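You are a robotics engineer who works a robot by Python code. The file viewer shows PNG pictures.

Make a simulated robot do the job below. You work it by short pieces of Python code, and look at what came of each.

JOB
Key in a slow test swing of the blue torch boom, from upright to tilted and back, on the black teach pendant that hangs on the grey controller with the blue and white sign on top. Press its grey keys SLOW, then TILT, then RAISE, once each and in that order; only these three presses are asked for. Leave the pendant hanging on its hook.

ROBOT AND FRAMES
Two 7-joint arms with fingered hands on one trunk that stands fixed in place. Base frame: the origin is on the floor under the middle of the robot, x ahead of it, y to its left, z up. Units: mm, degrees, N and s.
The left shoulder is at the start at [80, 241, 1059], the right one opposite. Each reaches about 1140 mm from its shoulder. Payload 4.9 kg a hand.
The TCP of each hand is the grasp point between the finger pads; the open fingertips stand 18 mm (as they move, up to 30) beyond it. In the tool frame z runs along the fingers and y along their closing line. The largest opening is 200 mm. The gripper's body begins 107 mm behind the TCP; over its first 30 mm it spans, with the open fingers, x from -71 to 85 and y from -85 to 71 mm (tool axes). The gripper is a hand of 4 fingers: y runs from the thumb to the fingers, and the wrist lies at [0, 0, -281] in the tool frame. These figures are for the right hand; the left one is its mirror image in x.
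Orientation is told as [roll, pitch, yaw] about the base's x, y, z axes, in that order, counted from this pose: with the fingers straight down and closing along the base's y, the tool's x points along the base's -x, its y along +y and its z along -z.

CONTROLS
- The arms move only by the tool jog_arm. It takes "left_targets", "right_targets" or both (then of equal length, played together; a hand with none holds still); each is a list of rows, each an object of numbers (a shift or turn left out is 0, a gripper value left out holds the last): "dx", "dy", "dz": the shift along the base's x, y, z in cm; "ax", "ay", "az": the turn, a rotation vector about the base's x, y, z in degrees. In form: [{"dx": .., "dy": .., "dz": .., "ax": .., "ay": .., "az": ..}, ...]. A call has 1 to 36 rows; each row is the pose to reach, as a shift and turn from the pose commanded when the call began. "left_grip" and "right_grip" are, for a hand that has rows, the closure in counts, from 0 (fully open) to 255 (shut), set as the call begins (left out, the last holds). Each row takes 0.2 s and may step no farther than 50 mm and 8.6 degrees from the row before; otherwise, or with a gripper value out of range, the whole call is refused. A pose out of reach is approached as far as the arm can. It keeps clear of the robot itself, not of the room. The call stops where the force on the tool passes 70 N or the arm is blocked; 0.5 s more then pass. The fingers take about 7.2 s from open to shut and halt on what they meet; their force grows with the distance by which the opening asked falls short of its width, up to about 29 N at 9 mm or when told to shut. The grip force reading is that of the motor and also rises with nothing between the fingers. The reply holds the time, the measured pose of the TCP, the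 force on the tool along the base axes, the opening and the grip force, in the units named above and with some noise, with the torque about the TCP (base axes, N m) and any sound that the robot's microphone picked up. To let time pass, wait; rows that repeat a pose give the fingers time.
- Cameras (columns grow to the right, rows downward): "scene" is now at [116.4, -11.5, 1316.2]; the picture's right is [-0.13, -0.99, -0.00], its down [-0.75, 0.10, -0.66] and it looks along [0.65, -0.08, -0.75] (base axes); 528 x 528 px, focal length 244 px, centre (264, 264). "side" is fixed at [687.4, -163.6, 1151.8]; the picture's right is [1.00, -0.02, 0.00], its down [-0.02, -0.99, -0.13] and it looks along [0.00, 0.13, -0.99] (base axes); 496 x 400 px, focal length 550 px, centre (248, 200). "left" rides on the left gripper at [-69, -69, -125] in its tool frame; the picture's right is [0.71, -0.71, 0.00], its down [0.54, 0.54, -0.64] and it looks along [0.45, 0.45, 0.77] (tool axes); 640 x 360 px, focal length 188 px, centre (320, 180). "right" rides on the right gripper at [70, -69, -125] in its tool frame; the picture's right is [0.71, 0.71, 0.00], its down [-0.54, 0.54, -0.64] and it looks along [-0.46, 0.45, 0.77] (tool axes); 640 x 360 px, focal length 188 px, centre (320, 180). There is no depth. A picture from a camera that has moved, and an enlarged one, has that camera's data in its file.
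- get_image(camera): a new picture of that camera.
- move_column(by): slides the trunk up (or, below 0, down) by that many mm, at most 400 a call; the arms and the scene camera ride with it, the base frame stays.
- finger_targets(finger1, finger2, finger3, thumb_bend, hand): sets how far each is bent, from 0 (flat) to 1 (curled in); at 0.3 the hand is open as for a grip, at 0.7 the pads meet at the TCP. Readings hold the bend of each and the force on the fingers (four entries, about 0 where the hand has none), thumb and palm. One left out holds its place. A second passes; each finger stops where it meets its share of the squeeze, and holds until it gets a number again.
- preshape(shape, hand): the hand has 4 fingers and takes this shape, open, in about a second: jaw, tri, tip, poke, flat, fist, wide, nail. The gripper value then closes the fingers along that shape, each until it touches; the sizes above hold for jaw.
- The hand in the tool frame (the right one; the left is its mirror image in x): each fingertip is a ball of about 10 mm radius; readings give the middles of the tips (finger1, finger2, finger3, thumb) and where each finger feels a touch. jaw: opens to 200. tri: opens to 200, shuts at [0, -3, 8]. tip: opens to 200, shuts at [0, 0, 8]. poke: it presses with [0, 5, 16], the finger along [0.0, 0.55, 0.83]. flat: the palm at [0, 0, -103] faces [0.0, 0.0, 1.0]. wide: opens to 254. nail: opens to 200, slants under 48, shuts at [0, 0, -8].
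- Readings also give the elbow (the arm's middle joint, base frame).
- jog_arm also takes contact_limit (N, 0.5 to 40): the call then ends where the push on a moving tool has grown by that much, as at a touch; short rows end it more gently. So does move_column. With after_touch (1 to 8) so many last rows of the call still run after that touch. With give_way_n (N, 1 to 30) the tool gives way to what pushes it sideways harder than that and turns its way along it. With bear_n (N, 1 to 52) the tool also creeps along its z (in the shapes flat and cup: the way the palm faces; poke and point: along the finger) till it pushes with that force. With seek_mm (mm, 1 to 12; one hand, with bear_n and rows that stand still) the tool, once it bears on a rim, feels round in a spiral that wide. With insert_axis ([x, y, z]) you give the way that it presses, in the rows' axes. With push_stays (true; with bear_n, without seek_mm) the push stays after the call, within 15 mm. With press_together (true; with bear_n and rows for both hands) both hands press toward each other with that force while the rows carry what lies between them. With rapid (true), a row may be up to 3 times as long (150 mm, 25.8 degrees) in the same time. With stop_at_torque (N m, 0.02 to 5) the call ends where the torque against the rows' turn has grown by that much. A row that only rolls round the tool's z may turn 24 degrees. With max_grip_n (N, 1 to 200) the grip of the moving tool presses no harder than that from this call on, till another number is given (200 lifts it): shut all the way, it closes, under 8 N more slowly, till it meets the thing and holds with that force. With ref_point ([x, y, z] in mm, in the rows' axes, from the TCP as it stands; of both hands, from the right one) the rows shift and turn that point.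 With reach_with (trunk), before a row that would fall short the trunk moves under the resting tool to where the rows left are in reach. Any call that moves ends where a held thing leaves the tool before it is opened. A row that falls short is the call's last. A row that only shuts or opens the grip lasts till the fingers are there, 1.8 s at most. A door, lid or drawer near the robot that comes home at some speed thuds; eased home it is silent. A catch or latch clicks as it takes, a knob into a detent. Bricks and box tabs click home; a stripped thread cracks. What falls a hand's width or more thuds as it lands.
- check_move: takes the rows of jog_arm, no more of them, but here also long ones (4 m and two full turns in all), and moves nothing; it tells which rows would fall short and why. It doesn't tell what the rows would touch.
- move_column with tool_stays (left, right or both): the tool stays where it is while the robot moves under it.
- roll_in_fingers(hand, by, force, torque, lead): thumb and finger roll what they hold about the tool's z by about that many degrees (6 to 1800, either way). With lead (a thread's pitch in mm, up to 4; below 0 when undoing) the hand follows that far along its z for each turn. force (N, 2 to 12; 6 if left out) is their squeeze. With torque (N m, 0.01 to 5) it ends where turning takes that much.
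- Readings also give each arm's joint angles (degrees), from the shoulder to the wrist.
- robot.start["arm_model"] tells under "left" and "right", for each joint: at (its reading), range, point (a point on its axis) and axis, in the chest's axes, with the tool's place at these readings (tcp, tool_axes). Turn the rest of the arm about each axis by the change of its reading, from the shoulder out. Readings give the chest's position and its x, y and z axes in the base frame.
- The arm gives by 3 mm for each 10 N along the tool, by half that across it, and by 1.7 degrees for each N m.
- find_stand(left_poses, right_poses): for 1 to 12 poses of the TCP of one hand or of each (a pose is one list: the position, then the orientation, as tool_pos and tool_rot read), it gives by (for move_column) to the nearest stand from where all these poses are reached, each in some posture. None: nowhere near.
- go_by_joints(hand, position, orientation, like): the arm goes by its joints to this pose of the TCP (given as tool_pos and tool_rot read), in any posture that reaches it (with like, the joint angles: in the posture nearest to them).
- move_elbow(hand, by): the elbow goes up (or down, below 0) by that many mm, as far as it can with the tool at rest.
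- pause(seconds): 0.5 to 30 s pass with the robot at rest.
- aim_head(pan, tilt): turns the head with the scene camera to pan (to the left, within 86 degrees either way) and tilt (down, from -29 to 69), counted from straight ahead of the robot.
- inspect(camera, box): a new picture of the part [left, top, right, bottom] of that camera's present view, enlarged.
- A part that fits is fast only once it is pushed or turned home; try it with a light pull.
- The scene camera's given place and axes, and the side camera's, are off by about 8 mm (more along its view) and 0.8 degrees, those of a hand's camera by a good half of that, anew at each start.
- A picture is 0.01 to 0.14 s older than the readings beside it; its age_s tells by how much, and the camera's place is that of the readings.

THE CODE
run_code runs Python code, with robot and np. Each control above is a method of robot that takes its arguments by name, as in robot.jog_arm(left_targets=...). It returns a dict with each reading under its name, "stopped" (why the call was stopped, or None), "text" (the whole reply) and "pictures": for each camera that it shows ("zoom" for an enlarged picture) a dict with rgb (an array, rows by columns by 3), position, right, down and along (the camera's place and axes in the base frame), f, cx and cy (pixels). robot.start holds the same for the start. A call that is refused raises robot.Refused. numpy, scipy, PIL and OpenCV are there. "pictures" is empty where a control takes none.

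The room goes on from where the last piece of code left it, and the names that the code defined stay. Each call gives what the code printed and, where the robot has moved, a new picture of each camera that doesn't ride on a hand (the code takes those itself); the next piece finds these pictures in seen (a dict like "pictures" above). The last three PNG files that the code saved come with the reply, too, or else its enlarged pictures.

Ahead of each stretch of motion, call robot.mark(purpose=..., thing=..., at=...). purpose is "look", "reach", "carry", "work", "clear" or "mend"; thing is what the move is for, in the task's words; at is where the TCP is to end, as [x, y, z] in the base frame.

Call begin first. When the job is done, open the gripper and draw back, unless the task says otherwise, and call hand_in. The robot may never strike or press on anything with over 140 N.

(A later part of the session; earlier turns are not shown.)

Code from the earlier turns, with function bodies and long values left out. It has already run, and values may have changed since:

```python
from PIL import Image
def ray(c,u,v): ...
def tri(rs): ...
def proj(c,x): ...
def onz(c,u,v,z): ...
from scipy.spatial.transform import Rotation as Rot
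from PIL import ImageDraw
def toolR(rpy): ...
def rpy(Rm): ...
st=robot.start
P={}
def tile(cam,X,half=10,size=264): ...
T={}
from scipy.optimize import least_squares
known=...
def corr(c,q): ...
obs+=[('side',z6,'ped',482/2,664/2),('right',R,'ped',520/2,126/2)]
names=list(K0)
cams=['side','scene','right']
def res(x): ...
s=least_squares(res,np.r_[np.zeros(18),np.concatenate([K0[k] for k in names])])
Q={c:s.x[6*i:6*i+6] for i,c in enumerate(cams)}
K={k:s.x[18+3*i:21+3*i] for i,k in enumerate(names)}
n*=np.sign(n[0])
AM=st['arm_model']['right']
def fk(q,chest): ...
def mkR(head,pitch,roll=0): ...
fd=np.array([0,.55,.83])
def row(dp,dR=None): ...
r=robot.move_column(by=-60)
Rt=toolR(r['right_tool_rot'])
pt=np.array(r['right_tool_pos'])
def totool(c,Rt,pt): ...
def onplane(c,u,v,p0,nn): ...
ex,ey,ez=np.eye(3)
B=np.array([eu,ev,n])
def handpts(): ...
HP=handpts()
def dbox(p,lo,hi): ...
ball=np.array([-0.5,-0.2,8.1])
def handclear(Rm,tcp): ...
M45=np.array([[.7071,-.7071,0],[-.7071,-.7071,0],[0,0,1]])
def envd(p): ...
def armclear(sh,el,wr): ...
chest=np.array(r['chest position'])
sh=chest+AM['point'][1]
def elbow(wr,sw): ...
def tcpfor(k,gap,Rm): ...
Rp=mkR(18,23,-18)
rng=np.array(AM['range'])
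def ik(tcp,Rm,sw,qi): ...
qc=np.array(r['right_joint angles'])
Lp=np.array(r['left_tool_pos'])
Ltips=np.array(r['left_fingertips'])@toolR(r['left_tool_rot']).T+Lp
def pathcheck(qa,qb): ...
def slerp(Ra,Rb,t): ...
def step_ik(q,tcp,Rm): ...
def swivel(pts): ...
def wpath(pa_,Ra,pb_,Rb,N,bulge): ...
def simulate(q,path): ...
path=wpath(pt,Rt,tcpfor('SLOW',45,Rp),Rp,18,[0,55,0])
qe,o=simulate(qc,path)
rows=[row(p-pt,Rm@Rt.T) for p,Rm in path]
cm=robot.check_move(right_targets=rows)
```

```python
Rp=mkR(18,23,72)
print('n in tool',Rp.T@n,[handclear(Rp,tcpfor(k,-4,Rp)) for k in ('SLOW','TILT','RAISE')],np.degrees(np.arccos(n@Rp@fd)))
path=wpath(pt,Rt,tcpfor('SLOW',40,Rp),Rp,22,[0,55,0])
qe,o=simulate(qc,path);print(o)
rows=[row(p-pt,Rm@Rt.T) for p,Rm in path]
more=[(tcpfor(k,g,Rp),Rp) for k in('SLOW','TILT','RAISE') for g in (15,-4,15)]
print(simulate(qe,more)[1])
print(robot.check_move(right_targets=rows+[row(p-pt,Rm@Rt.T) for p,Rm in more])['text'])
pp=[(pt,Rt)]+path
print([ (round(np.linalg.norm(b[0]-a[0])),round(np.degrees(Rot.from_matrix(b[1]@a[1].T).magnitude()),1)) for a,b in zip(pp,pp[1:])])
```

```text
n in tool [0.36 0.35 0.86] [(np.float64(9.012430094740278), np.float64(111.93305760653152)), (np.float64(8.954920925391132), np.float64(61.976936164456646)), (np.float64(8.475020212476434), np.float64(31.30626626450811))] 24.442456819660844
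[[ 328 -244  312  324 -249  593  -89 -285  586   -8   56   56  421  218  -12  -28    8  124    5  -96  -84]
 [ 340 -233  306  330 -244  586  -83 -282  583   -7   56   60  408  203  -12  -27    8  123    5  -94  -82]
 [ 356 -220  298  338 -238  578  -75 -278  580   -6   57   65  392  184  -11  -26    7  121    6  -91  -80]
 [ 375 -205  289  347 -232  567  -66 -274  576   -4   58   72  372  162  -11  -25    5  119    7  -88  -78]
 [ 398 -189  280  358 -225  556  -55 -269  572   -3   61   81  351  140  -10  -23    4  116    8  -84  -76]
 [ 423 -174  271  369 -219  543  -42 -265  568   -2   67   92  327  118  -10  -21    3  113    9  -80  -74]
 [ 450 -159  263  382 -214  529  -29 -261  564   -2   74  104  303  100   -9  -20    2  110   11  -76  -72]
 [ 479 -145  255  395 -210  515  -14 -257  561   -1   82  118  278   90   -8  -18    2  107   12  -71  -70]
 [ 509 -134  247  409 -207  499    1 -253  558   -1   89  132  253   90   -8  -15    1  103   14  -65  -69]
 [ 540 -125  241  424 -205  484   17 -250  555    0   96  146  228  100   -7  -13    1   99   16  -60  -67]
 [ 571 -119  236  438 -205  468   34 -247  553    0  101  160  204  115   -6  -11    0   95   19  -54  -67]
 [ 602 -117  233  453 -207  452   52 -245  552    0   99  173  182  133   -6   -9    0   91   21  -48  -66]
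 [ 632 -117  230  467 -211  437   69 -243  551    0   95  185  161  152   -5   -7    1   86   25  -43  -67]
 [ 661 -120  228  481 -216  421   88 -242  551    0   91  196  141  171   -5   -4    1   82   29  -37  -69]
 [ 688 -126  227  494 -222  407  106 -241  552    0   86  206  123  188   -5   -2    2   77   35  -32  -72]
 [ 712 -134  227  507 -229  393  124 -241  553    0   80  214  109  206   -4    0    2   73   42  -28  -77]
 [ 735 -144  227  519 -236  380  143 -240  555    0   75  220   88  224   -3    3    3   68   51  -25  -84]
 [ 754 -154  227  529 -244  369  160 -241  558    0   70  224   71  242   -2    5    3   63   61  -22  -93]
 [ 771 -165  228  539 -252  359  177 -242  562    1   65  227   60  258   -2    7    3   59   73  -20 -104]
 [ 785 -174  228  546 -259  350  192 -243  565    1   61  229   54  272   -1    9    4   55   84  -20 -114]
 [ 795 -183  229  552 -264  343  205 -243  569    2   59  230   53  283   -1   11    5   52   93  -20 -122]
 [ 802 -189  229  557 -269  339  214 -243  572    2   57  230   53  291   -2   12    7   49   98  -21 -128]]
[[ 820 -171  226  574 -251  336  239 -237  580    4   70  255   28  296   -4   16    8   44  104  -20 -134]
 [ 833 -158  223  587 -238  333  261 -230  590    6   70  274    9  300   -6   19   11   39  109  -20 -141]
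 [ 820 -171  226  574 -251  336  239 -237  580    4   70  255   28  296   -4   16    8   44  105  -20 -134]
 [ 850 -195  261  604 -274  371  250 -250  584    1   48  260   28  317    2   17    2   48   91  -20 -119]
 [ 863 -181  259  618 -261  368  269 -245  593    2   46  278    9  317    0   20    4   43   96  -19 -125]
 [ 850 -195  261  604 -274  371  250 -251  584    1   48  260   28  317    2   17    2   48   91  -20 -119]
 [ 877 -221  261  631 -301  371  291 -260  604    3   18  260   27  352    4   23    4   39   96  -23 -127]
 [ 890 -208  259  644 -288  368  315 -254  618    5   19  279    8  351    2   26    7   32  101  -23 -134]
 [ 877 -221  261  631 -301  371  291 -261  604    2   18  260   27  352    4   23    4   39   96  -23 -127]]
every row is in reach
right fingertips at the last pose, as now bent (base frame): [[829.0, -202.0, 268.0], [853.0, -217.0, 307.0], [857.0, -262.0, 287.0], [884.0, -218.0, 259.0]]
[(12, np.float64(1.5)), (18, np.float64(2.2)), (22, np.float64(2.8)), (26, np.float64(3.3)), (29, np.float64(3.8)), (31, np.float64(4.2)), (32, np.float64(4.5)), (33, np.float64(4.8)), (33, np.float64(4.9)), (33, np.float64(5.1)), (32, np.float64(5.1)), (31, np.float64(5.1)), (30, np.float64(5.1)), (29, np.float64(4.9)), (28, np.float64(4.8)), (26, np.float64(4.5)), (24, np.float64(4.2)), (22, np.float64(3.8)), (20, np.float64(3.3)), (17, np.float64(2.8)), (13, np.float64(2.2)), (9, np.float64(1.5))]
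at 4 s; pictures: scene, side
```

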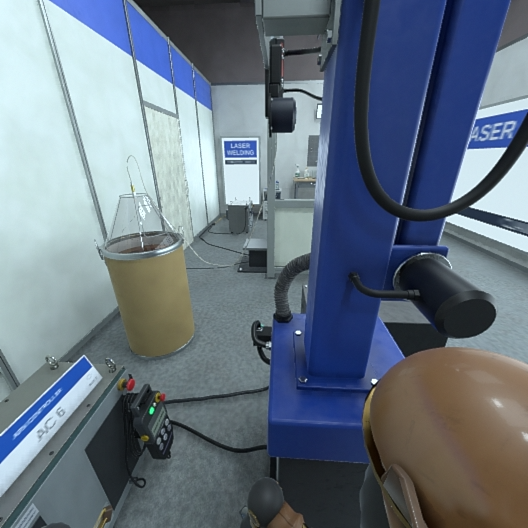

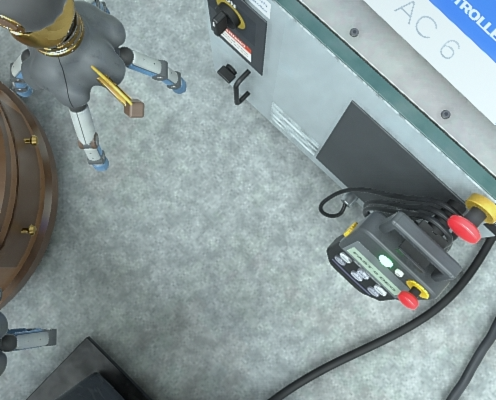

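```python
goal=tcpfor('SLOW',40,Rp)
path=wpath(pt,Rt,goal,Rp,20,[0,38,0])
qe,o=simulate(qc,path);print(o[:,10:14].min(0),o[-1])
rows=[row(p-pt,Rm@Rt.T) for p,Rm in path]
cm=robot.check_move(right_targets=rows)['text'];print(cm)
assert 'every row' in cm and o[:,10:14].min()>40
robot.mark(purpose='reach',thing='grey SLOW key on the teach pendant',at=[float(v) for v in goal])
r=robot.jog_arm(right_targets=rows)
def state(r):
    Rt=toolR(r['right_tool_rot']);pt=np.array(r['right_tool_pos']);ch=np.array(r['chest position'])
    pts=fk(np.array(r['right_joint angles']),ch)[2]
    b=pt+Rt@np.array(r['right_fingertips'][3])
    print('t',r['time'],'stopped',r['stopped'],'tcp',pt,'rot err',np.degrees(Rot.from_matrix(Rt@Rp.T).as_rotvec()),'ball uvw',B@(b-K['TILT']),'\n q',r['right_joint angles'],'elbow',r['right_elbow'],'swivel',round(swivel(pts)),'armclear',round(armclear(pts[1],pts[3],pts[5])),'chest',ch,'\n F',r['right_contact_force'],'fingers',r['right_finger forces'],r['right_fingertips'][3],{k:v for k,v in r.items() if k not in st})
    return pt,Rt
pt,Rt=state(r)
H1=robot.get_image(camera='right')['pictures']['right']
im=Image.fromarray(H1['rgb']); im.resize((im.width*2,im.height*2),Image.LANCZOS).save('a.png')
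H1z=robot.inspect(camera='right',box=[220,110,420,222])['pictures']['zoom']
im=Image.fromarray(H1z['rgb']); im=im.resize((im.width*2,im.height*2),Image.LANCZOS);d=ImageDraw.Draw(im)
for k in ['SERVO','TILT','RAISE','SLOW','FAST','RESET']:
    u,v=proj(corr(H1z,Q['right']),K[k])*2;print(k,u,v);d.line([u-5,v,u+5,v],fill='red');d.line([u,v-5,u,v+5],fill='red')
im.save('b.png')
S1=robot.inspect(camera='side',box=[280,220,410,325])['pictures']['zoom']
im=Image.fromarray(S1['rgb']); im=im.resize((im.width*2,im.height*2),Image.LANCZOS);d=ImageDraw.Draw(im)
u,v=proj(corr(S1,Q['side']),pt+Rt@ball)*2;d.line([u-5,v,u+5,v],fill='red');d.line([u,v-5,u,v+5],fill='red');im.save('c.png')
```

```text
[ 52  55  53 100] [ 802 -189  229  557 -269  339  214 -243  572    3   57  230   53  291   -2   12    8   49   98  -21 -128]
every row is in reach
right fingertips at the last pose, as now bent (base frame): [[754.0, -169.0, 236.0], [778.0, -185.0, 275.0], [783.0, -229.0, 255.0], [809.0, -185.0, 227.0]]
t 8.9 stopped None tcp [ 802.5 -186.1  231.4] rot err [-0.17  0.18 -0.41] ball uvw [-39.59 -33.2  -48.47] 
 q [-3.0, 11.5, 8.3, 51.2, 96.1, -20.2, -125.5] elbow [207.8, -238.5, 570.2] swivel 3 armclear 60 chest [  1.9  -1.  999.9] 
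 F [0.6, 0.6, 0.4] fingers [0.0, 0.1, 0.1, 0.0, 0.1, 0.0] [-0.5, -0.2, 8.1] {"right joints allow a turn about the tool's z of": [300.0, -40.0]}
SERVO 853.5377840407847 399.916834854412
TILT 691.3327268018191 435.2706769778222
RAISE 561.6101937892869 463.94092065089035
SLOW 760.8796408879848 219.60935543094755
FAST 600.2023813810747 276.02173043029813
RESET 473.10975760574684 321.852329894317
at 9 s; pictures: scene, side, a.png, b.png, c.png
```

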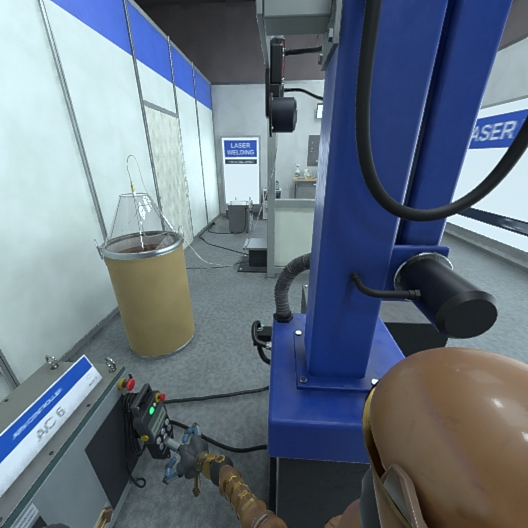

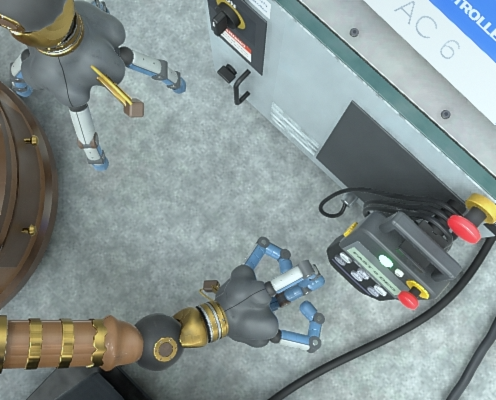

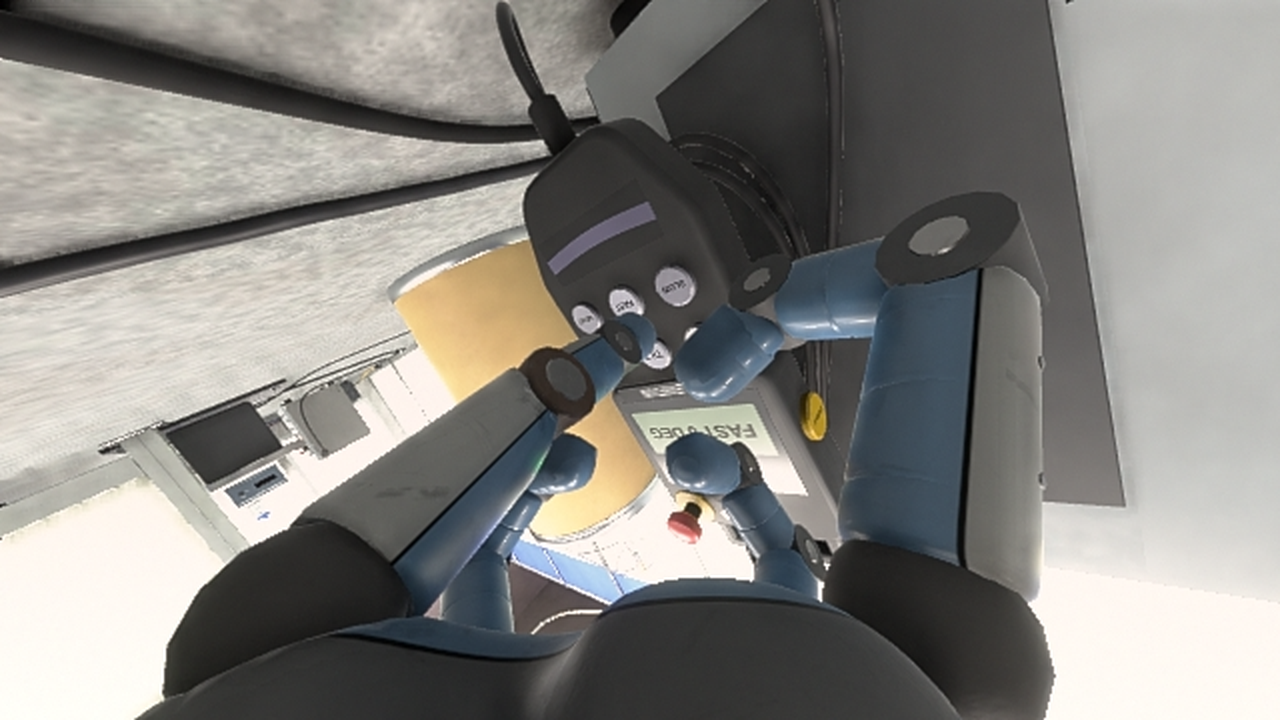

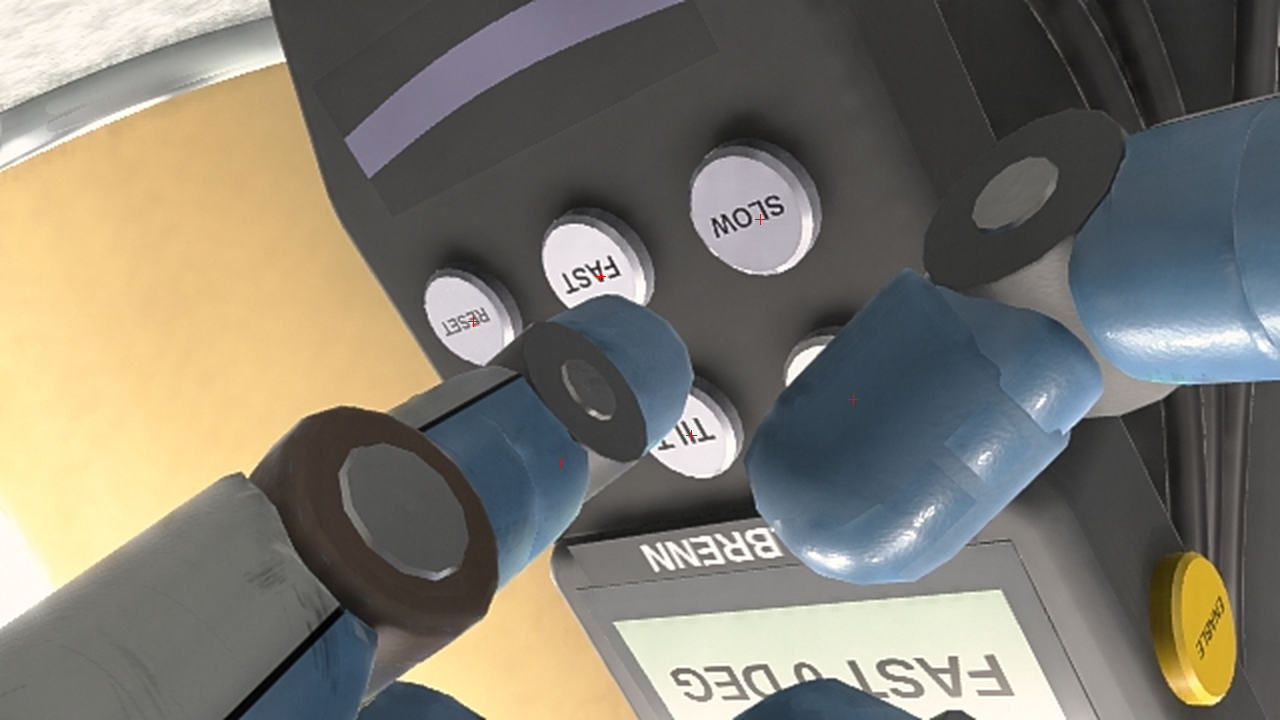

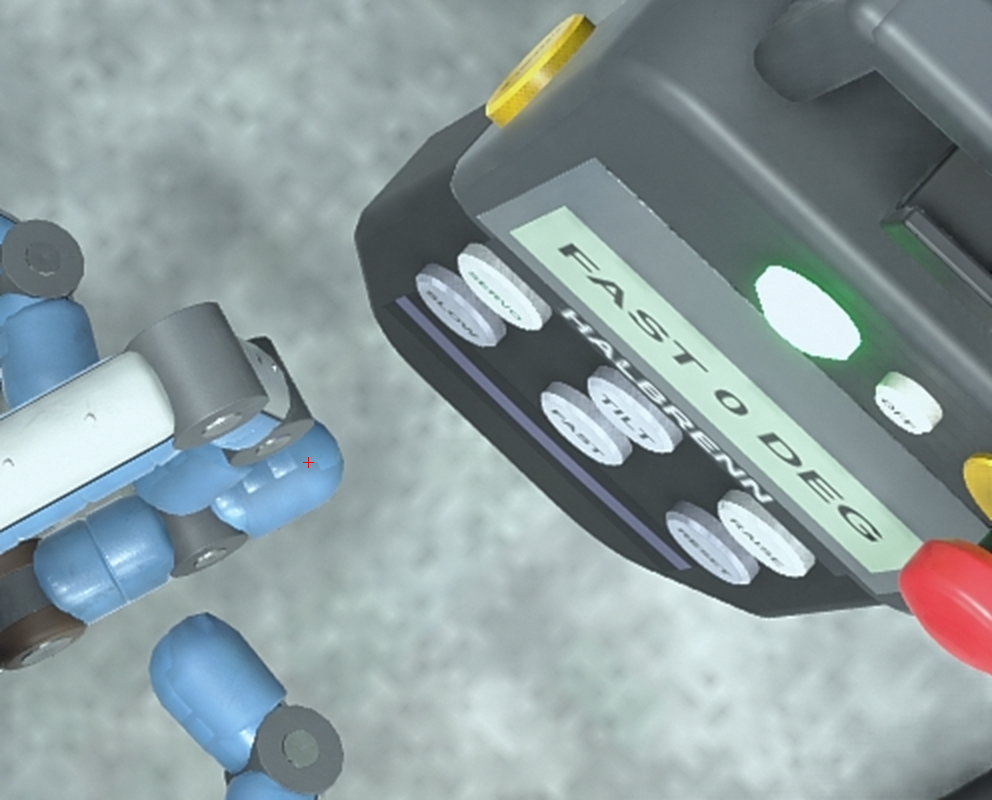

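```python
for k,uv in dict(SLOW=(747,214),FAST=(590,272),RESET=(465,320),TILT=(684,434),d_bl=(1002,591),d_br=(614,622)).items():
    obs.append(('right',H1z,k,uv[0]/2,uv[1]/2))
P['b1']=pt+Rt@ball;T['right','b1']=H1z;T['side','b1']=S1
known+=[('right','b1',619/2,368/2),('side','b1',302/2,462/2)]
s=least_squares(res,s.x)
Kold=K
Q={c_:s.x[6*i:6*i+6] for i,c_ in enumerate(cams)};K={k:s.x[18+3*i:21+3*i] for i,k in enumerate(names)}
print(Q,s.cost);[print(k,v,B@(v-Kold[k])) for k,v in K.items()]
z9=robot.inspect(camera='scene',box=[220,400,340,520])['pictures']['zoom']
c9=corr(z9,Q['scene'])
im=Image.fromarray(z9['rgb']); im=im.resize((im.width*2,im.height*2),Image.LANCZOS);d=ImageDraw.Draw(im)
u,v=proj(c9,[392,-326,580])*2;d.line([u-5,v,u+5,v],fill='red');d.line([u,v-5,u,v+5],fill='red');im.save('c.png');print(u,v)
```

```text
{'side': array([-0.79, -2.8 , -6.88, -0.25,  0.21,  0.25]), 'scene': array([-3.11, -0.22, -3.61,  0.52, -0.61, -0.  ]), 'right': array([ 3.25,  1.17, -0.37,  0.1 ,  0.04,  0.12])} 7.591189494309808
SERVO [ 848.99 -149.17  254.52] [ 1.08 -0.24  0.19]
TILT [ 875.56 -175.93  254.89] [ 1.    0.27 -0.05]
RAISE [ 902.52 -202.66  254.6 ] [1.13 0.04 0.04]
SLOW [ 845.65 -152.5   218.93] [ 1.27 -0.52  0.3 ]
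FAST [ 872.62 -179.26  218.53] [ 1.3  -0.45  0.23]
RESET [ 899.41 -206.14  218.49] [ 1.32 -0.23  0.09]
d_tl [ 848.3  -133.83  336.87] [ 0.81  0.27 -0.03]
d_bl [ 844.06 -137.55  298.34] [ 0.56  1.26 -0.46]
d_br [ 914.81 -207.92  297.92] [ 0.88  0.42 -0.05]
plate [ 361.99 -292.75   23.16] [ 0.27 -1.3   0.15]
ped [ 385.37 -360.08   30.95] [ 0.26 -2.55 -0.04]
425.8947699739356 490.945296582212
at 9 s; pictures: c.png
```

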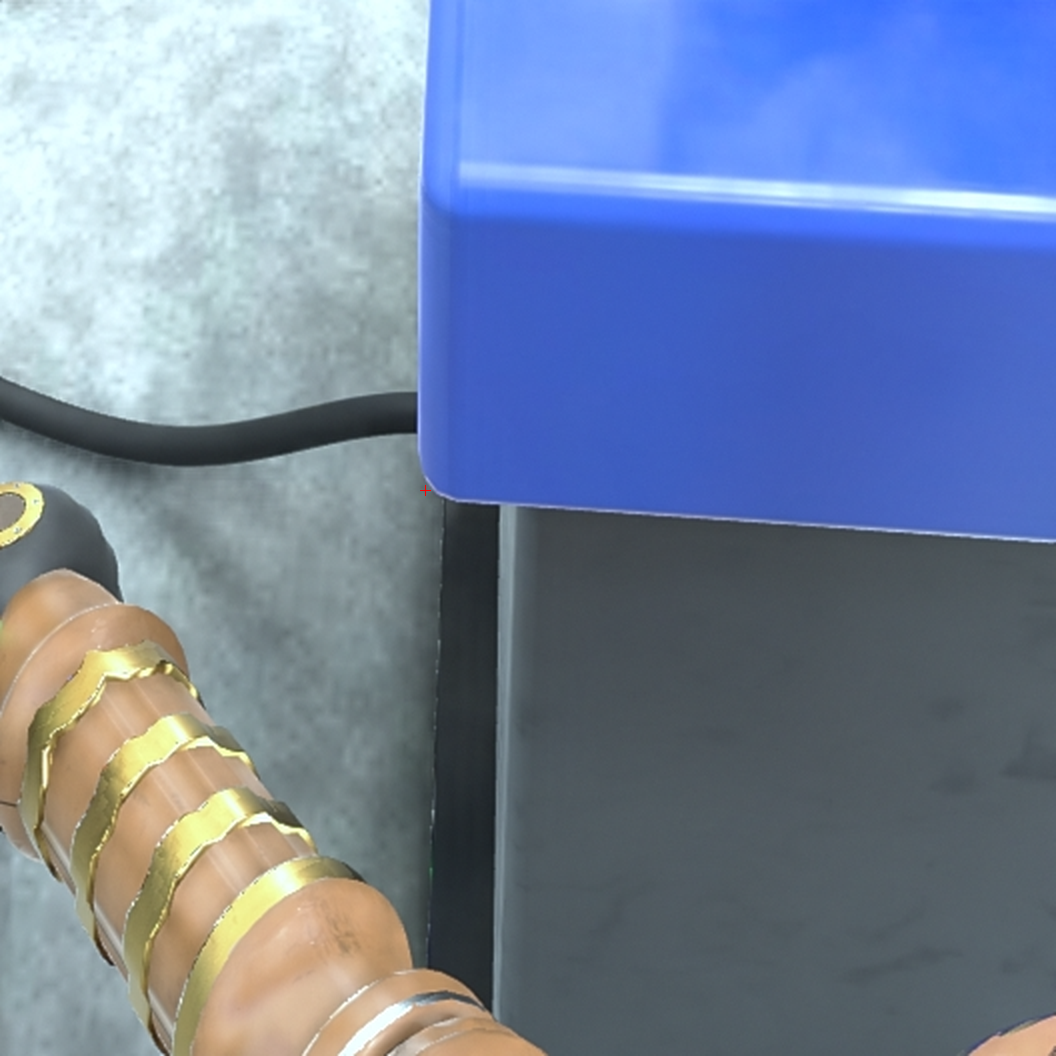

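```python
def press(k,r,lead,limit=4.5,depth=7):
    pt=np.array(r['right_tool_pos']);Rt=toolR(r['right_tool_rot'])
    pts_=list(lead)+[tcpfor(k,g,Rt) for g in np.arange(2,-depth-0.01,-1.5)]
    last=pts_[-1]
    pts_+=[last-n*d for d in (8,17,24)]
    rows=[row(p-pt) for p in pts_]
    cm=robot.check_move(right_targets=rows)['text'];assert 'every row' in cm,cm
    robot.mark(purpose='work',thing='grey %s key on the teach pendant'%k,at=[float(v) for v in tcpfor(k,-3,Rt)])
    return robot.jog_arm(right_targets=rows,contact_limit=limit,after_touch=3)
def look():
    global Hz,Sz
    Hz=robot.inspect(camera='right',box=[220,110,420,222])['pictures']['zoom']
    Sz=robot.inspect(camera='side',box=[300,215,430,320])['pictures']['zoom']
    for z,cn,fn in ((Hz,'right','b.png'),(Sz,'side','c.png')):
        im=Image.fromarray(z['rgb']); im=im.resize((im.width*2,im.height*2),Image.LANCZOS);d=ImageDraw.Draw(im)
        for k in ['SERVO','TILT','RAISE','SLOW','FAST','RESET']:
            u,v=proj(corr(z,Q[cn]),K[k])*2;d.line([u-5,v,u+5,v],fill='red');d.line([u,v-5,u,v+5],fill='red')
        im.save(fn)
r=press('SLOW',r,[tcpfor('SLOW',g,Rt) for g in (33.5,28.6,23.7,18.8,13.9,9,4.5)])
print(r['text']);pt,Rt=state(r);look()
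```

```text
time: 13.4
left_tool_pos: [486.5, 101.0, 401.8]
left_tool_rot: [0.0, 0.1, 0.0]
left_contact_force: [-0.3, -0.8, -0.2]
left_wrist_torque: [0.0, 0.01, -0.01]
left_grip_width: 200.1
left_gripper_force: 0.2
left_shape: jaw
left_bend: [0.3, 0.3, 0.3, 0.3]
left_finger forces: [0.1, 0.1, 0.0, 0.1, 0.0, 0.1]
left_fingertips: [[-110.0, -0.1, 7.7], [-0.1, 110.1, 7.2], [110.6, -0.3, 7.8], [0.1, -109.8, 8.0]]
left_joint angles: [-17.9, -0.9, -1.2, 115.1, -0.1, -114.2, 109.1]
left_elbow: [110.7, 230.4, 553.1]
right_tool_pos: [824.8, -170.9, 222.0]
right_tool_rot: [65.7, -16.7, -65.1]
right_contact_force: [0.2, -0.2, -0.5]
right_wrist_torque: [0.02, -0.03, 0.02]
right_grip_width: 0.2
right_gripper_force: 0.2
right_shape: poke
right_bend: [0.75, 0.75, 0.75, 0.81]
right_finger forces: [0.0, 0.0, 0.0, 0.0, 0.1, 0.0]
right_fingertips: [[34.1, 0.6, -39.4], [0.3, 33.8, -38.6], [-34.8, 0.0, -39.4], [-0.5, -0.2, 8.1]]
right_joint angles: [-5.8, 16.2, 11.4, 43.4, 103.7, -20.1, -135.2]
right_elbow: [244.4, -230.8, 578.8]
right joints allow a turn about the tool's z of: [340.0, -40.0]
a touch in row 15; it went on from row 16
trunk travel left (down, up): [-18.0, 822.0]
chest position: [2.1, -1.0, 999.9]
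chest axes: [[1.0, 0.0001, -0.0032], [-0.0001, 1.0, 0.0003], [0.0032, -0.0003, 1.0]]
head pan, tilt: [-41.9, 24.0]
heard: click
t 13.4 stopped None tcp [ 824.8 -170.9  222. ] rot err [-0.26  0.14 -0.41] ball uvw [-35.49 -39.3  -20.93] 
 q [-5.8, 16.2, 11.4, 43.4, 103.7, -20.1, -135.2] elbow [244.4, -230.8, 578.8] swivel 5 armclear 73 chest [  2.1  -1.  999.9] 
 F [0.2, -0.2, -0.5] fingers [0.0, 0.0, 0.0, 0.0, 0.1, 0.0] [-0.5, -0.2, 8.1] {"right joints allow a turn about the tool's z of": [340.0, -40.0], 'a touch in row 15; it went on from row 16': '', 'heard': 'click'}
at 13 s; pictures: scene, side, b.png, c.png
```

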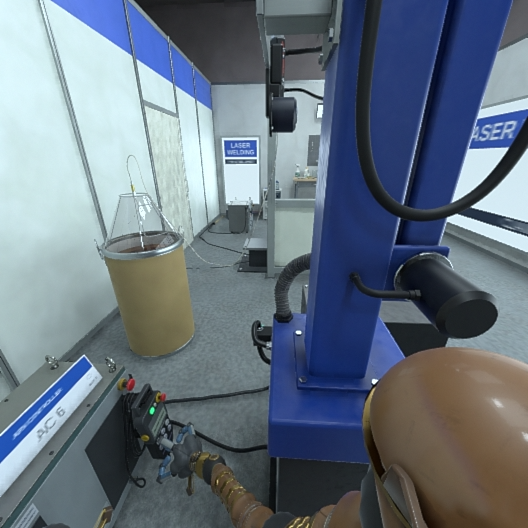

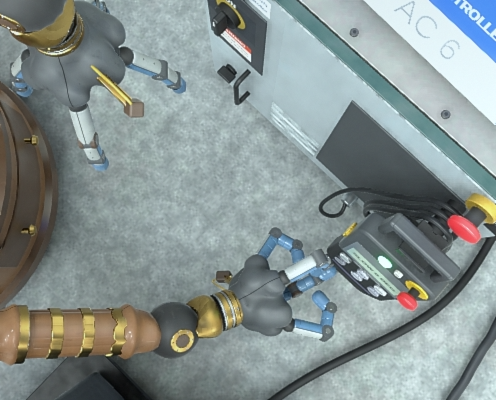

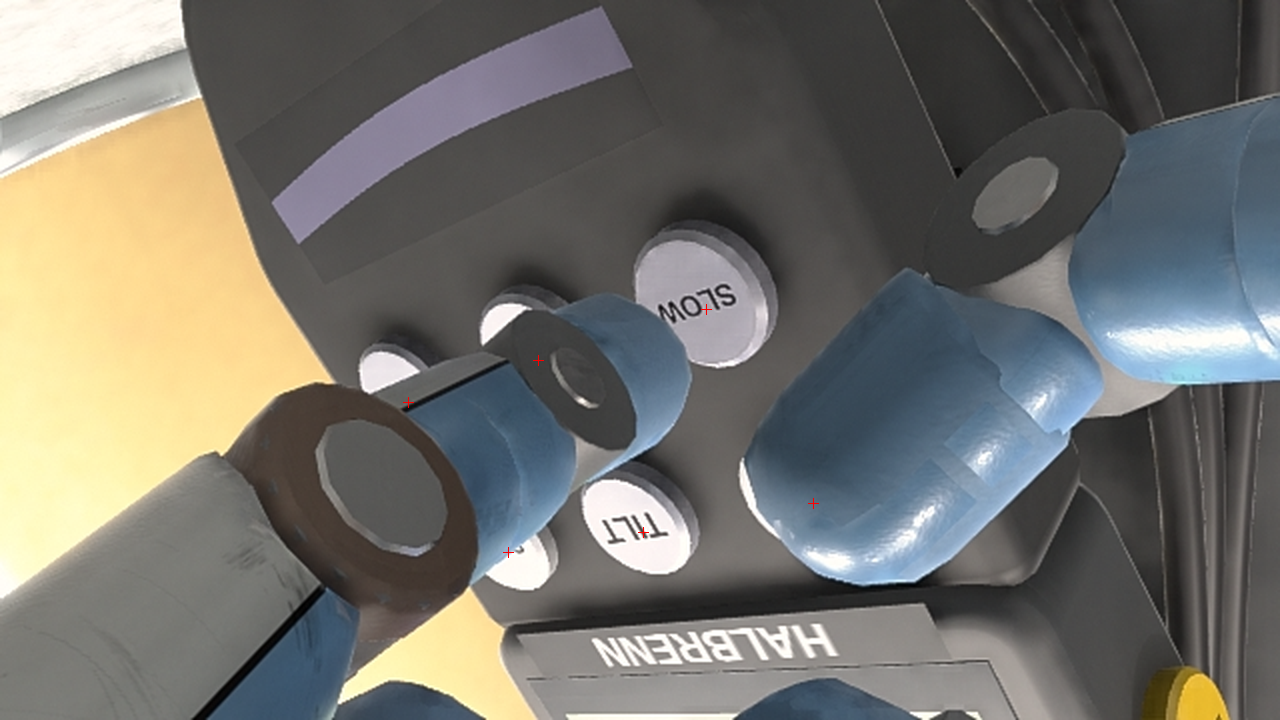

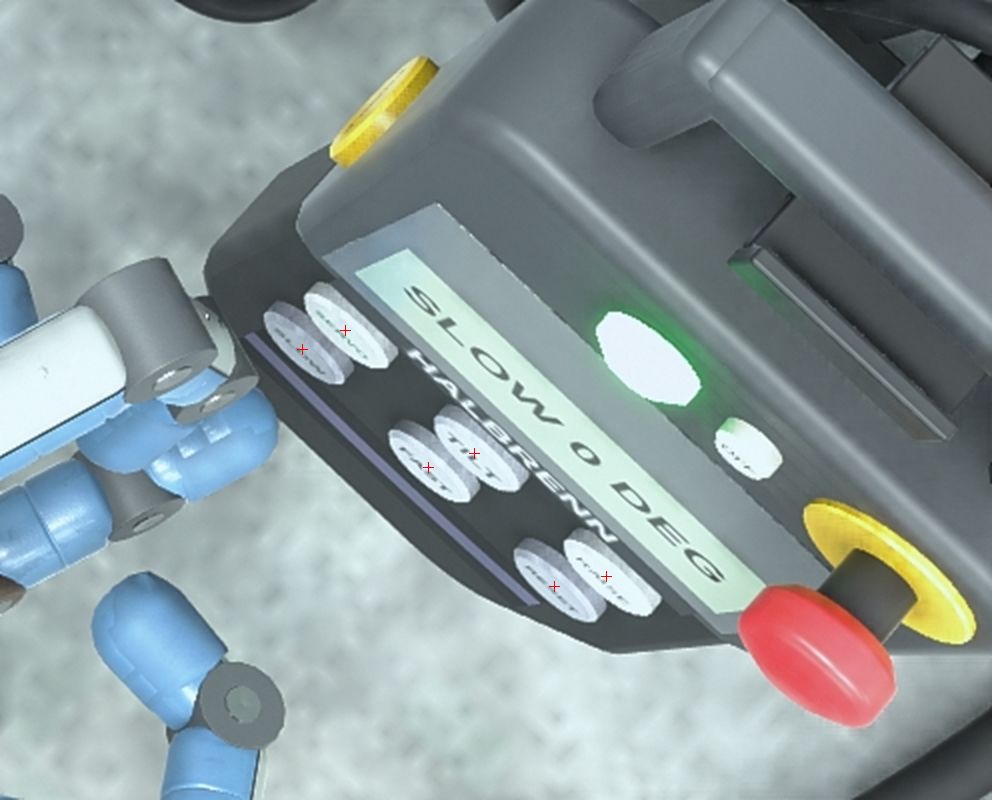

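```python
ct0=totool(H1,toolR(rpy(Rp)),np.zeros(3))
def press(k,r,limit=4.5,depth=6.5):
    pt=np.array(r['right_tool_pos']);Rt=toolR(r['right_tool_rot'])
    a=pt;d=tcpfor(k,4,Rt);c_=tcpfor(k,20,Rt);b=a+(c_-a)*0.35
    ts=np.linspace(0,1,200)[:,None];cv=(1-ts)**3*a+3*ts*(1-ts)**2*b+3*ts**2*(1-ts)*c_+ts**3*d
    sl=np.r_[0,np.cumsum(np.linalg.norm(np.diff(cv,axis=0),axis=1))];N=int(np.ceil(sl[-1]/4.9))
    pts_=[np.array([np.interp(sl[-1]*i/N,sl,cv[:,j]) for j in range(3)]) for i in range(1,N+1)]
    pts_+=[tcpfor(k,g,Rt) for g in np.linspace(1,-depth,6)]
    last=pts_[-1]
    pts_+=[last-n*d_ for d_ in (3,11,19,24)]
    rows=[row(p-pt) for p in pts_]
    o=simulate(np.array(r['right_joint angles']),[(p,Rt) for p in pts_])[1];print('clear',o[:,10:14].min(0),len(rows))
    assert o[:,10].min()>15
    cm=robot.check_move(right_targets=rows)['text'];assert 'every row' in cm,cm
    robot.mark(purpose='work',thing='grey %s key on the teach pendant'%k,at=[float(v) for v in tcpfor(k,-3,Rt)])
    return robot.jog_arm(right_targets=rows,contact_limit=limit,after_touch=4)
r=press('TILT',r)
pt,Rt=state(r);look()
```

```text
clear [ 49 258   6 302] 22
t 19.0 stopped None tcp [ 848.7 -196.1  263. ] rot err [-0.3   0.23 -0.43] ball uvw [ -0.88   1.31 -27.33] 
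 q [-0.4, 15.9, 6.4, 50.2, 86.3, -20.7, -115.5] elbow [240.7, -242.5, 580.8] swivel 3 armclear 52 chest [  2.1  -1.1 999.9] 
 F [-0.5, 0.6, 0.8] fingers [0.1, 0.0, 0.0, 0.0, 0.0, 0.1] [-0.5, -0.2, 8.1] {"right joints allow a turn about the tool's z of": [290.0, -60.0], 'heard': 'click'}
at 19 s; pictures: scene, side, b.png, c.png
```

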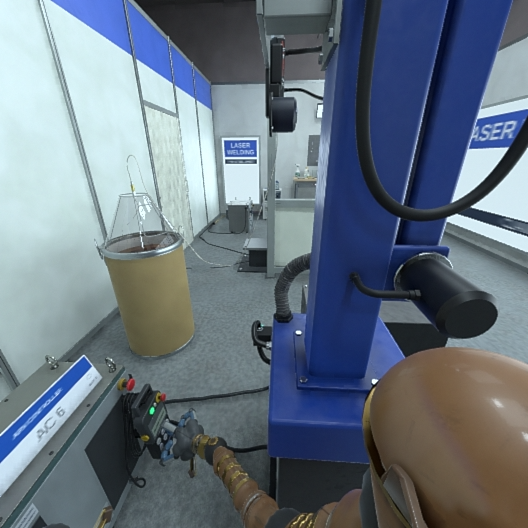

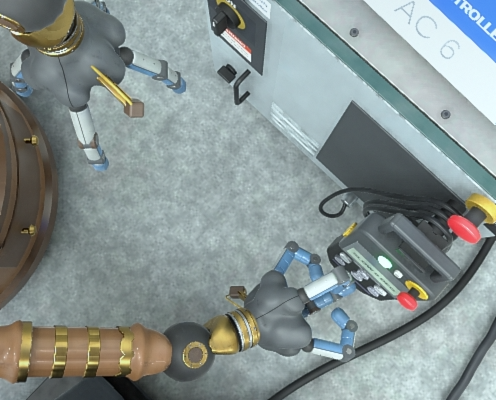

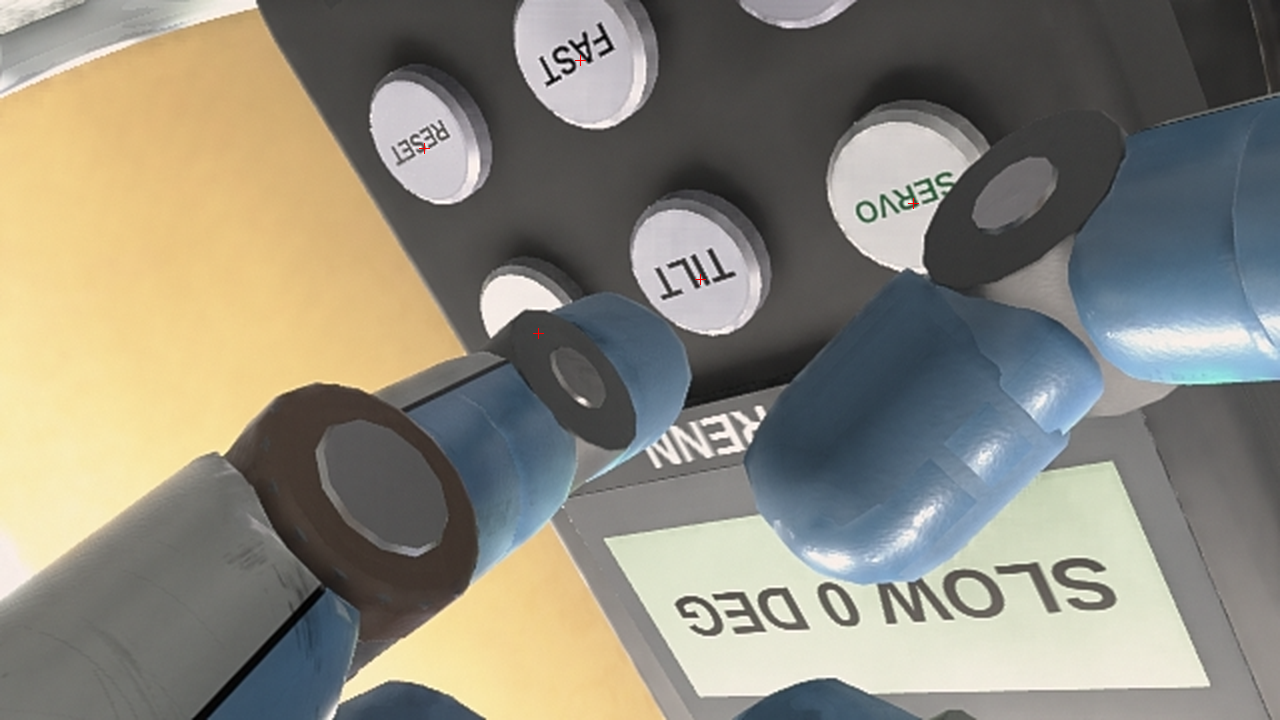

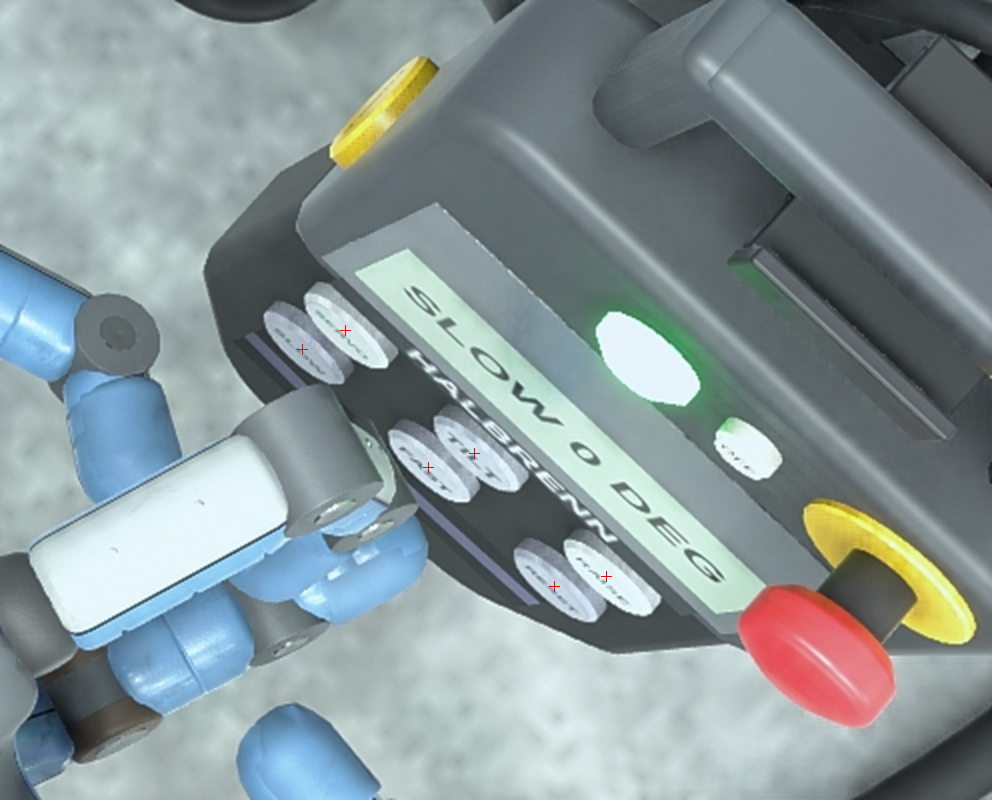

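```python
def snap():
    a=robot.get_image(camera='scene')['pictures']['scene']['rgb']
    b=robot.inspect(camera='side',box=[300,215,430,320])['pictures']['zoom']['rgb']
    W=Image.new('RGB',(528,928));W.paste(Image.fromarray(a),(0,0));W.paste(Image.fromarray(b),(0,528));return W
ims=[snap()]
r=robot.pause(seconds=2);state(r);ims.append(snap())
W=Image.new('RGB',(528*len(ims),928))
for i,m in enumerate(ims):W.paste(m,(528*i,0))
W.save('a.png')
```

```text
t 21.0 stopped None tcp [ 848.8 -196.1  263.1] rot err [-0.26  0.14 -0.41] ball uvw [ -0.82   1.43 -27.27] 
 q [-0.4, 15.9, 6.4, 50.2, 86.3, -20.7, -115.6] elbow [240.7, -242.5, 580.8] swivel 3 armclear 52 chest [  2.1  -1.1 999.9] 
 F [-0.5, -0.9, 0.9] fingers [0.0, 0.0, 0.1, 0.1, 0.0, 0.0] [-0.5, -0.2, 8.1] {'left_mean force': [0.1, 0.08, -0.1], 'right_mean force': [-0.1, -0.19, -0.16]}
at 21 s; pictures: scene, side, a.png
```

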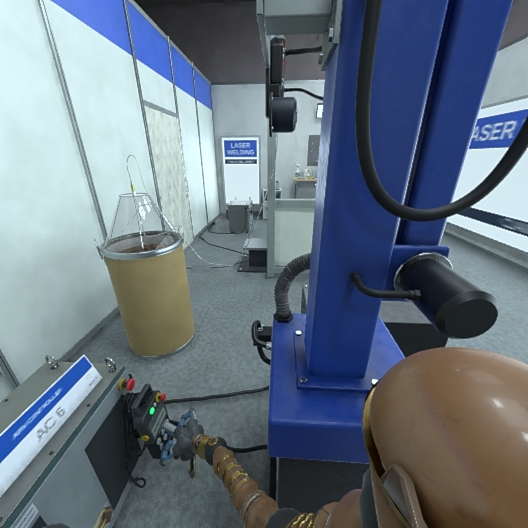

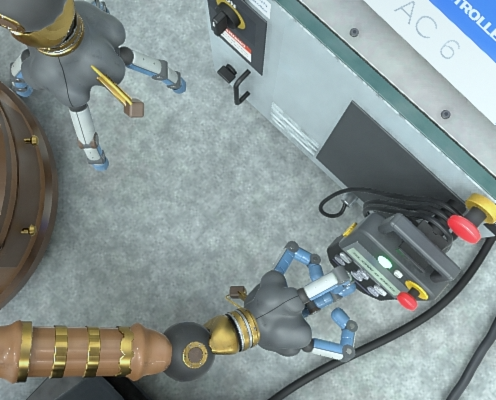

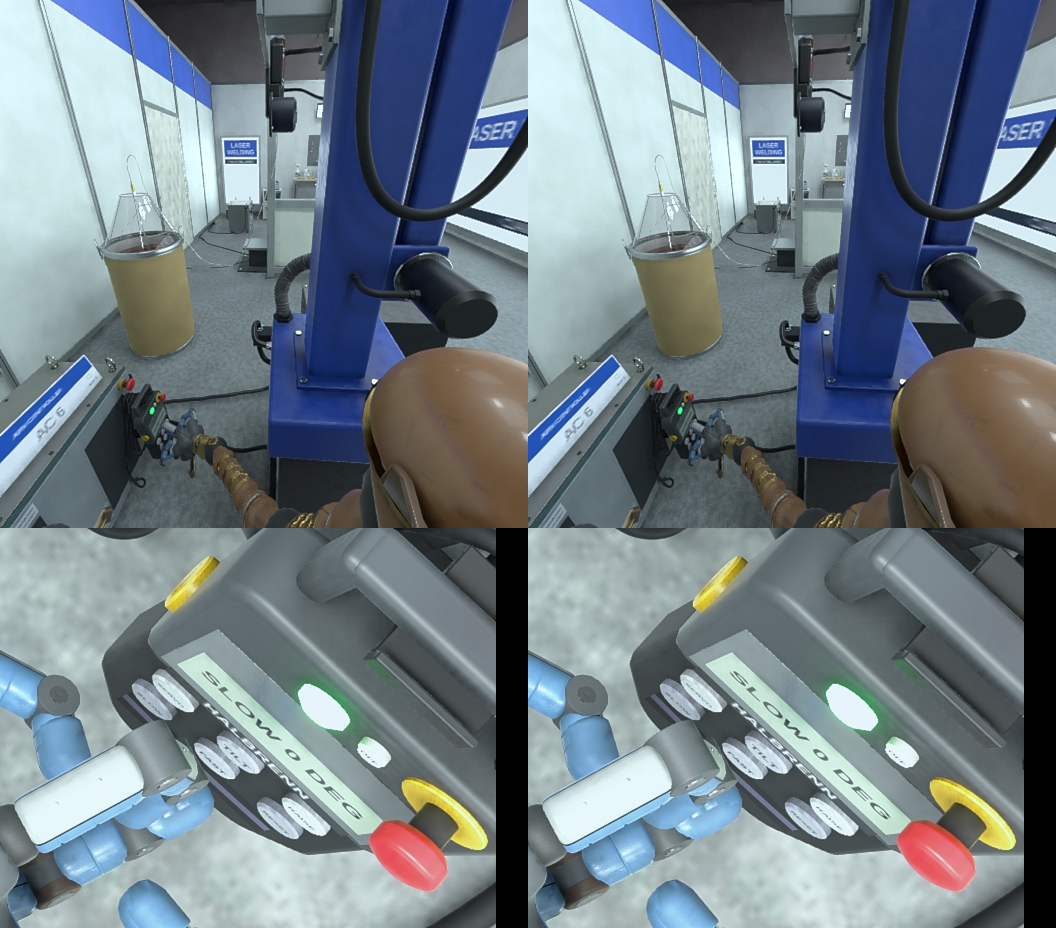

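```python
pt,Rt=state(r)
Sz=robot.inspect(camera='side',box=[270,225,400,330])['pictures']['zoom'];cz=corr(Sz,Q['side'])
im=Image.fromarray(Sz['rgb']); im=im.resize((im.width*2,im.height*2),Image.LANCZOS);d=ImageDraw.Draw(im)
ct=totool(corr(Hz,Q['right']),Rt,pt)
h1=onplane(ct,1015/2,195/2,[0,-10.5,0],ey);print('hinge',h1)
shift=tcpfor('RAISE',-6.5,Rt)-pt
for nm,p in dict(f1d=[h1[0],10.5,h1[2]],f1tip=[34.1,.6,-39.4],f1m=[88,12,-60],f2d=[-10.5,h1[0],h1[2]],f2m=[-12,88,-60],ball=ball).items():
    X=pt+Rt@np.array(p);u,v=proj(cz,X)*2;d.line([u-5,v,u+5,v],fill='red');d.line([u,v-5,u,v+5],fill='red')
    print(nm,X,(round(u),round(v)),'uvw now',B@(X-K['TILT']),'at RAISE',B@(X+shift-K['TILT']))
im.save('a.png')
```

```text
t 21.0 stopped None tcp [ 848.8 -196.1  263.1] rot err [-0.26  0.14 -0.41] ball uvw [ -0.82   1.43 -27.27] 
 q [-0.4, 15.9, 6.4, 50.2, 86.3, -20.7, -115.6] elbow [240.7, -242.5, 580.8] swivel 3 armclear 52 chest [  2.1  -1.1 999.9] 
 F [-0.5, -0.9, 0.9] fingers [0.0, 0.0, 0.1, 0.1, 0.0, 0.0] [-0.5, -0.2, 8.1] {'left_mean force': [0.1, 0.08, -0.1], 'right_mean force': [-0.1, -0.19, -0.16]}
hinge [ 59.79 -10.5  -33.1 ]
f1d [ 798.44 -148.99  268.13] (347, 258) uvw now [-73.68   8.29 -36.67] at RAISE [-34.89   6.69 -12.84]
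f1tip [ 800.67 -177.12  269.35] (363, 392) uvw now [-52.25   7.17 -55.05] at RAISE [-13.46   5.57 -31.22]
f1m [ 763.88 -131.31  271.94] (182, 178) uvw now [-110.66   10.41  -48.87] at RAISE [-71.87   8.81 -25.04]
f2d [ 839.75 -189.81  331.36] (606, 458) uvw now [-15.79  71.17 -44.8 ] at RAISE [ 23.    69.57 -20.96]
f2m [ 824.19 -186.96  367.02] (558, 450) uvw now [-28.92 105.32 -58.32] at RAISE [  9.87 103.72 -34.49]
ball [ 856.05 -194.38  259.88] (621, 467) uvw now [ -0.82   1.43 -27.27] at RAISE [37.97 -0.17 -3.43]
at 21 s; pictures: a.png
```

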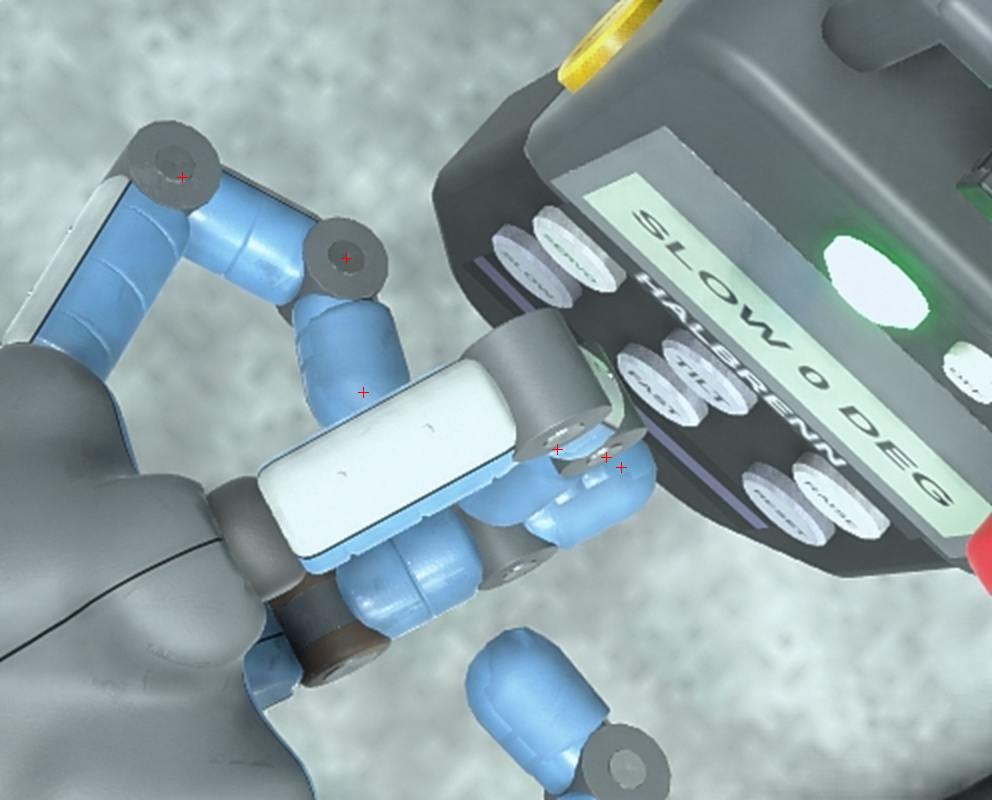

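```python
k='RAISE'
a=pt;d=tcpfor(k,4,Rt);c_=tcpfor(k,18,Rt);b=a+(c_-a)*0.35
ts=np.linspace(0,1,200)[:,None];cv=(1-ts)**3*a+3*ts*(1-ts)**2*b+3*ts**2*(1-ts)*c_+ts**3*d
sl=np.r_[0,np.cumsum(np.linalg.norm(np.diff(cv,axis=0),axis=1))];N=int(np.ceil(sl[-1]/4.9))
pts_=[np.array([np.interp(sl[-1]*i/N,sl,cv[:,j]) for j in range(3)]) for i in range(1,N+1)]
pts_+=[tcpfor(k,g,Rt) for g in (1,-0.5,-2,-3.5,-5,-6,-6.7)]
last=pts_[-1];pts_+=[last-n*d_ for d_ in (3,11,19,24)]
rows=[row(p-pt) for p in pts_]
o=simulate(np.array(r['right_joint angles']),[(p,Rt) for p in pts_])[1];print('clear',o[:,10:14].min(0),N,len(rows))
cm=robot.check_move(right_targets=rows)['text'];assert 'every row' in cm and o[:,10].min()>15,cm
robot.mark(purpose='work',thing='grey RAISE key on the teach pendant',at=[float(v) for v in tcpfor(k,-3,Rt)])
r=robot.jog_arm(right_targets=rows,contact_limit=4.5,after_touch=4)
pt,Rt=state(r);look()
```

```text
clear [ 22 258   5 320] 10 21
t 25.9 stopped None tcp [ 874.8 -223.9  261.8] rot err [-0.21  0.27 -0.43] ball uvw [ 37.22   0.06 -28.49] 
 q [1.7, 21.5, 9.0, 41.7, 90.2, -23.8, -123.2] elbow [283.1, -253.8, 599.7] swivel 5 armclear 24 chest [  2.3  -1.2 999.9] 
 F [0.0, 0.4, 0.0] fingers [0.0, 0.1, 0.0, 0.0, 0.0, 0.0] [-0.5, -0.2, 8.1] {"right joints allow a turn about the tool's z of": [290.0, -50.0], 'heard': 'click'}
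at 26 s; pictures: scene, side, b.png, c.png
```

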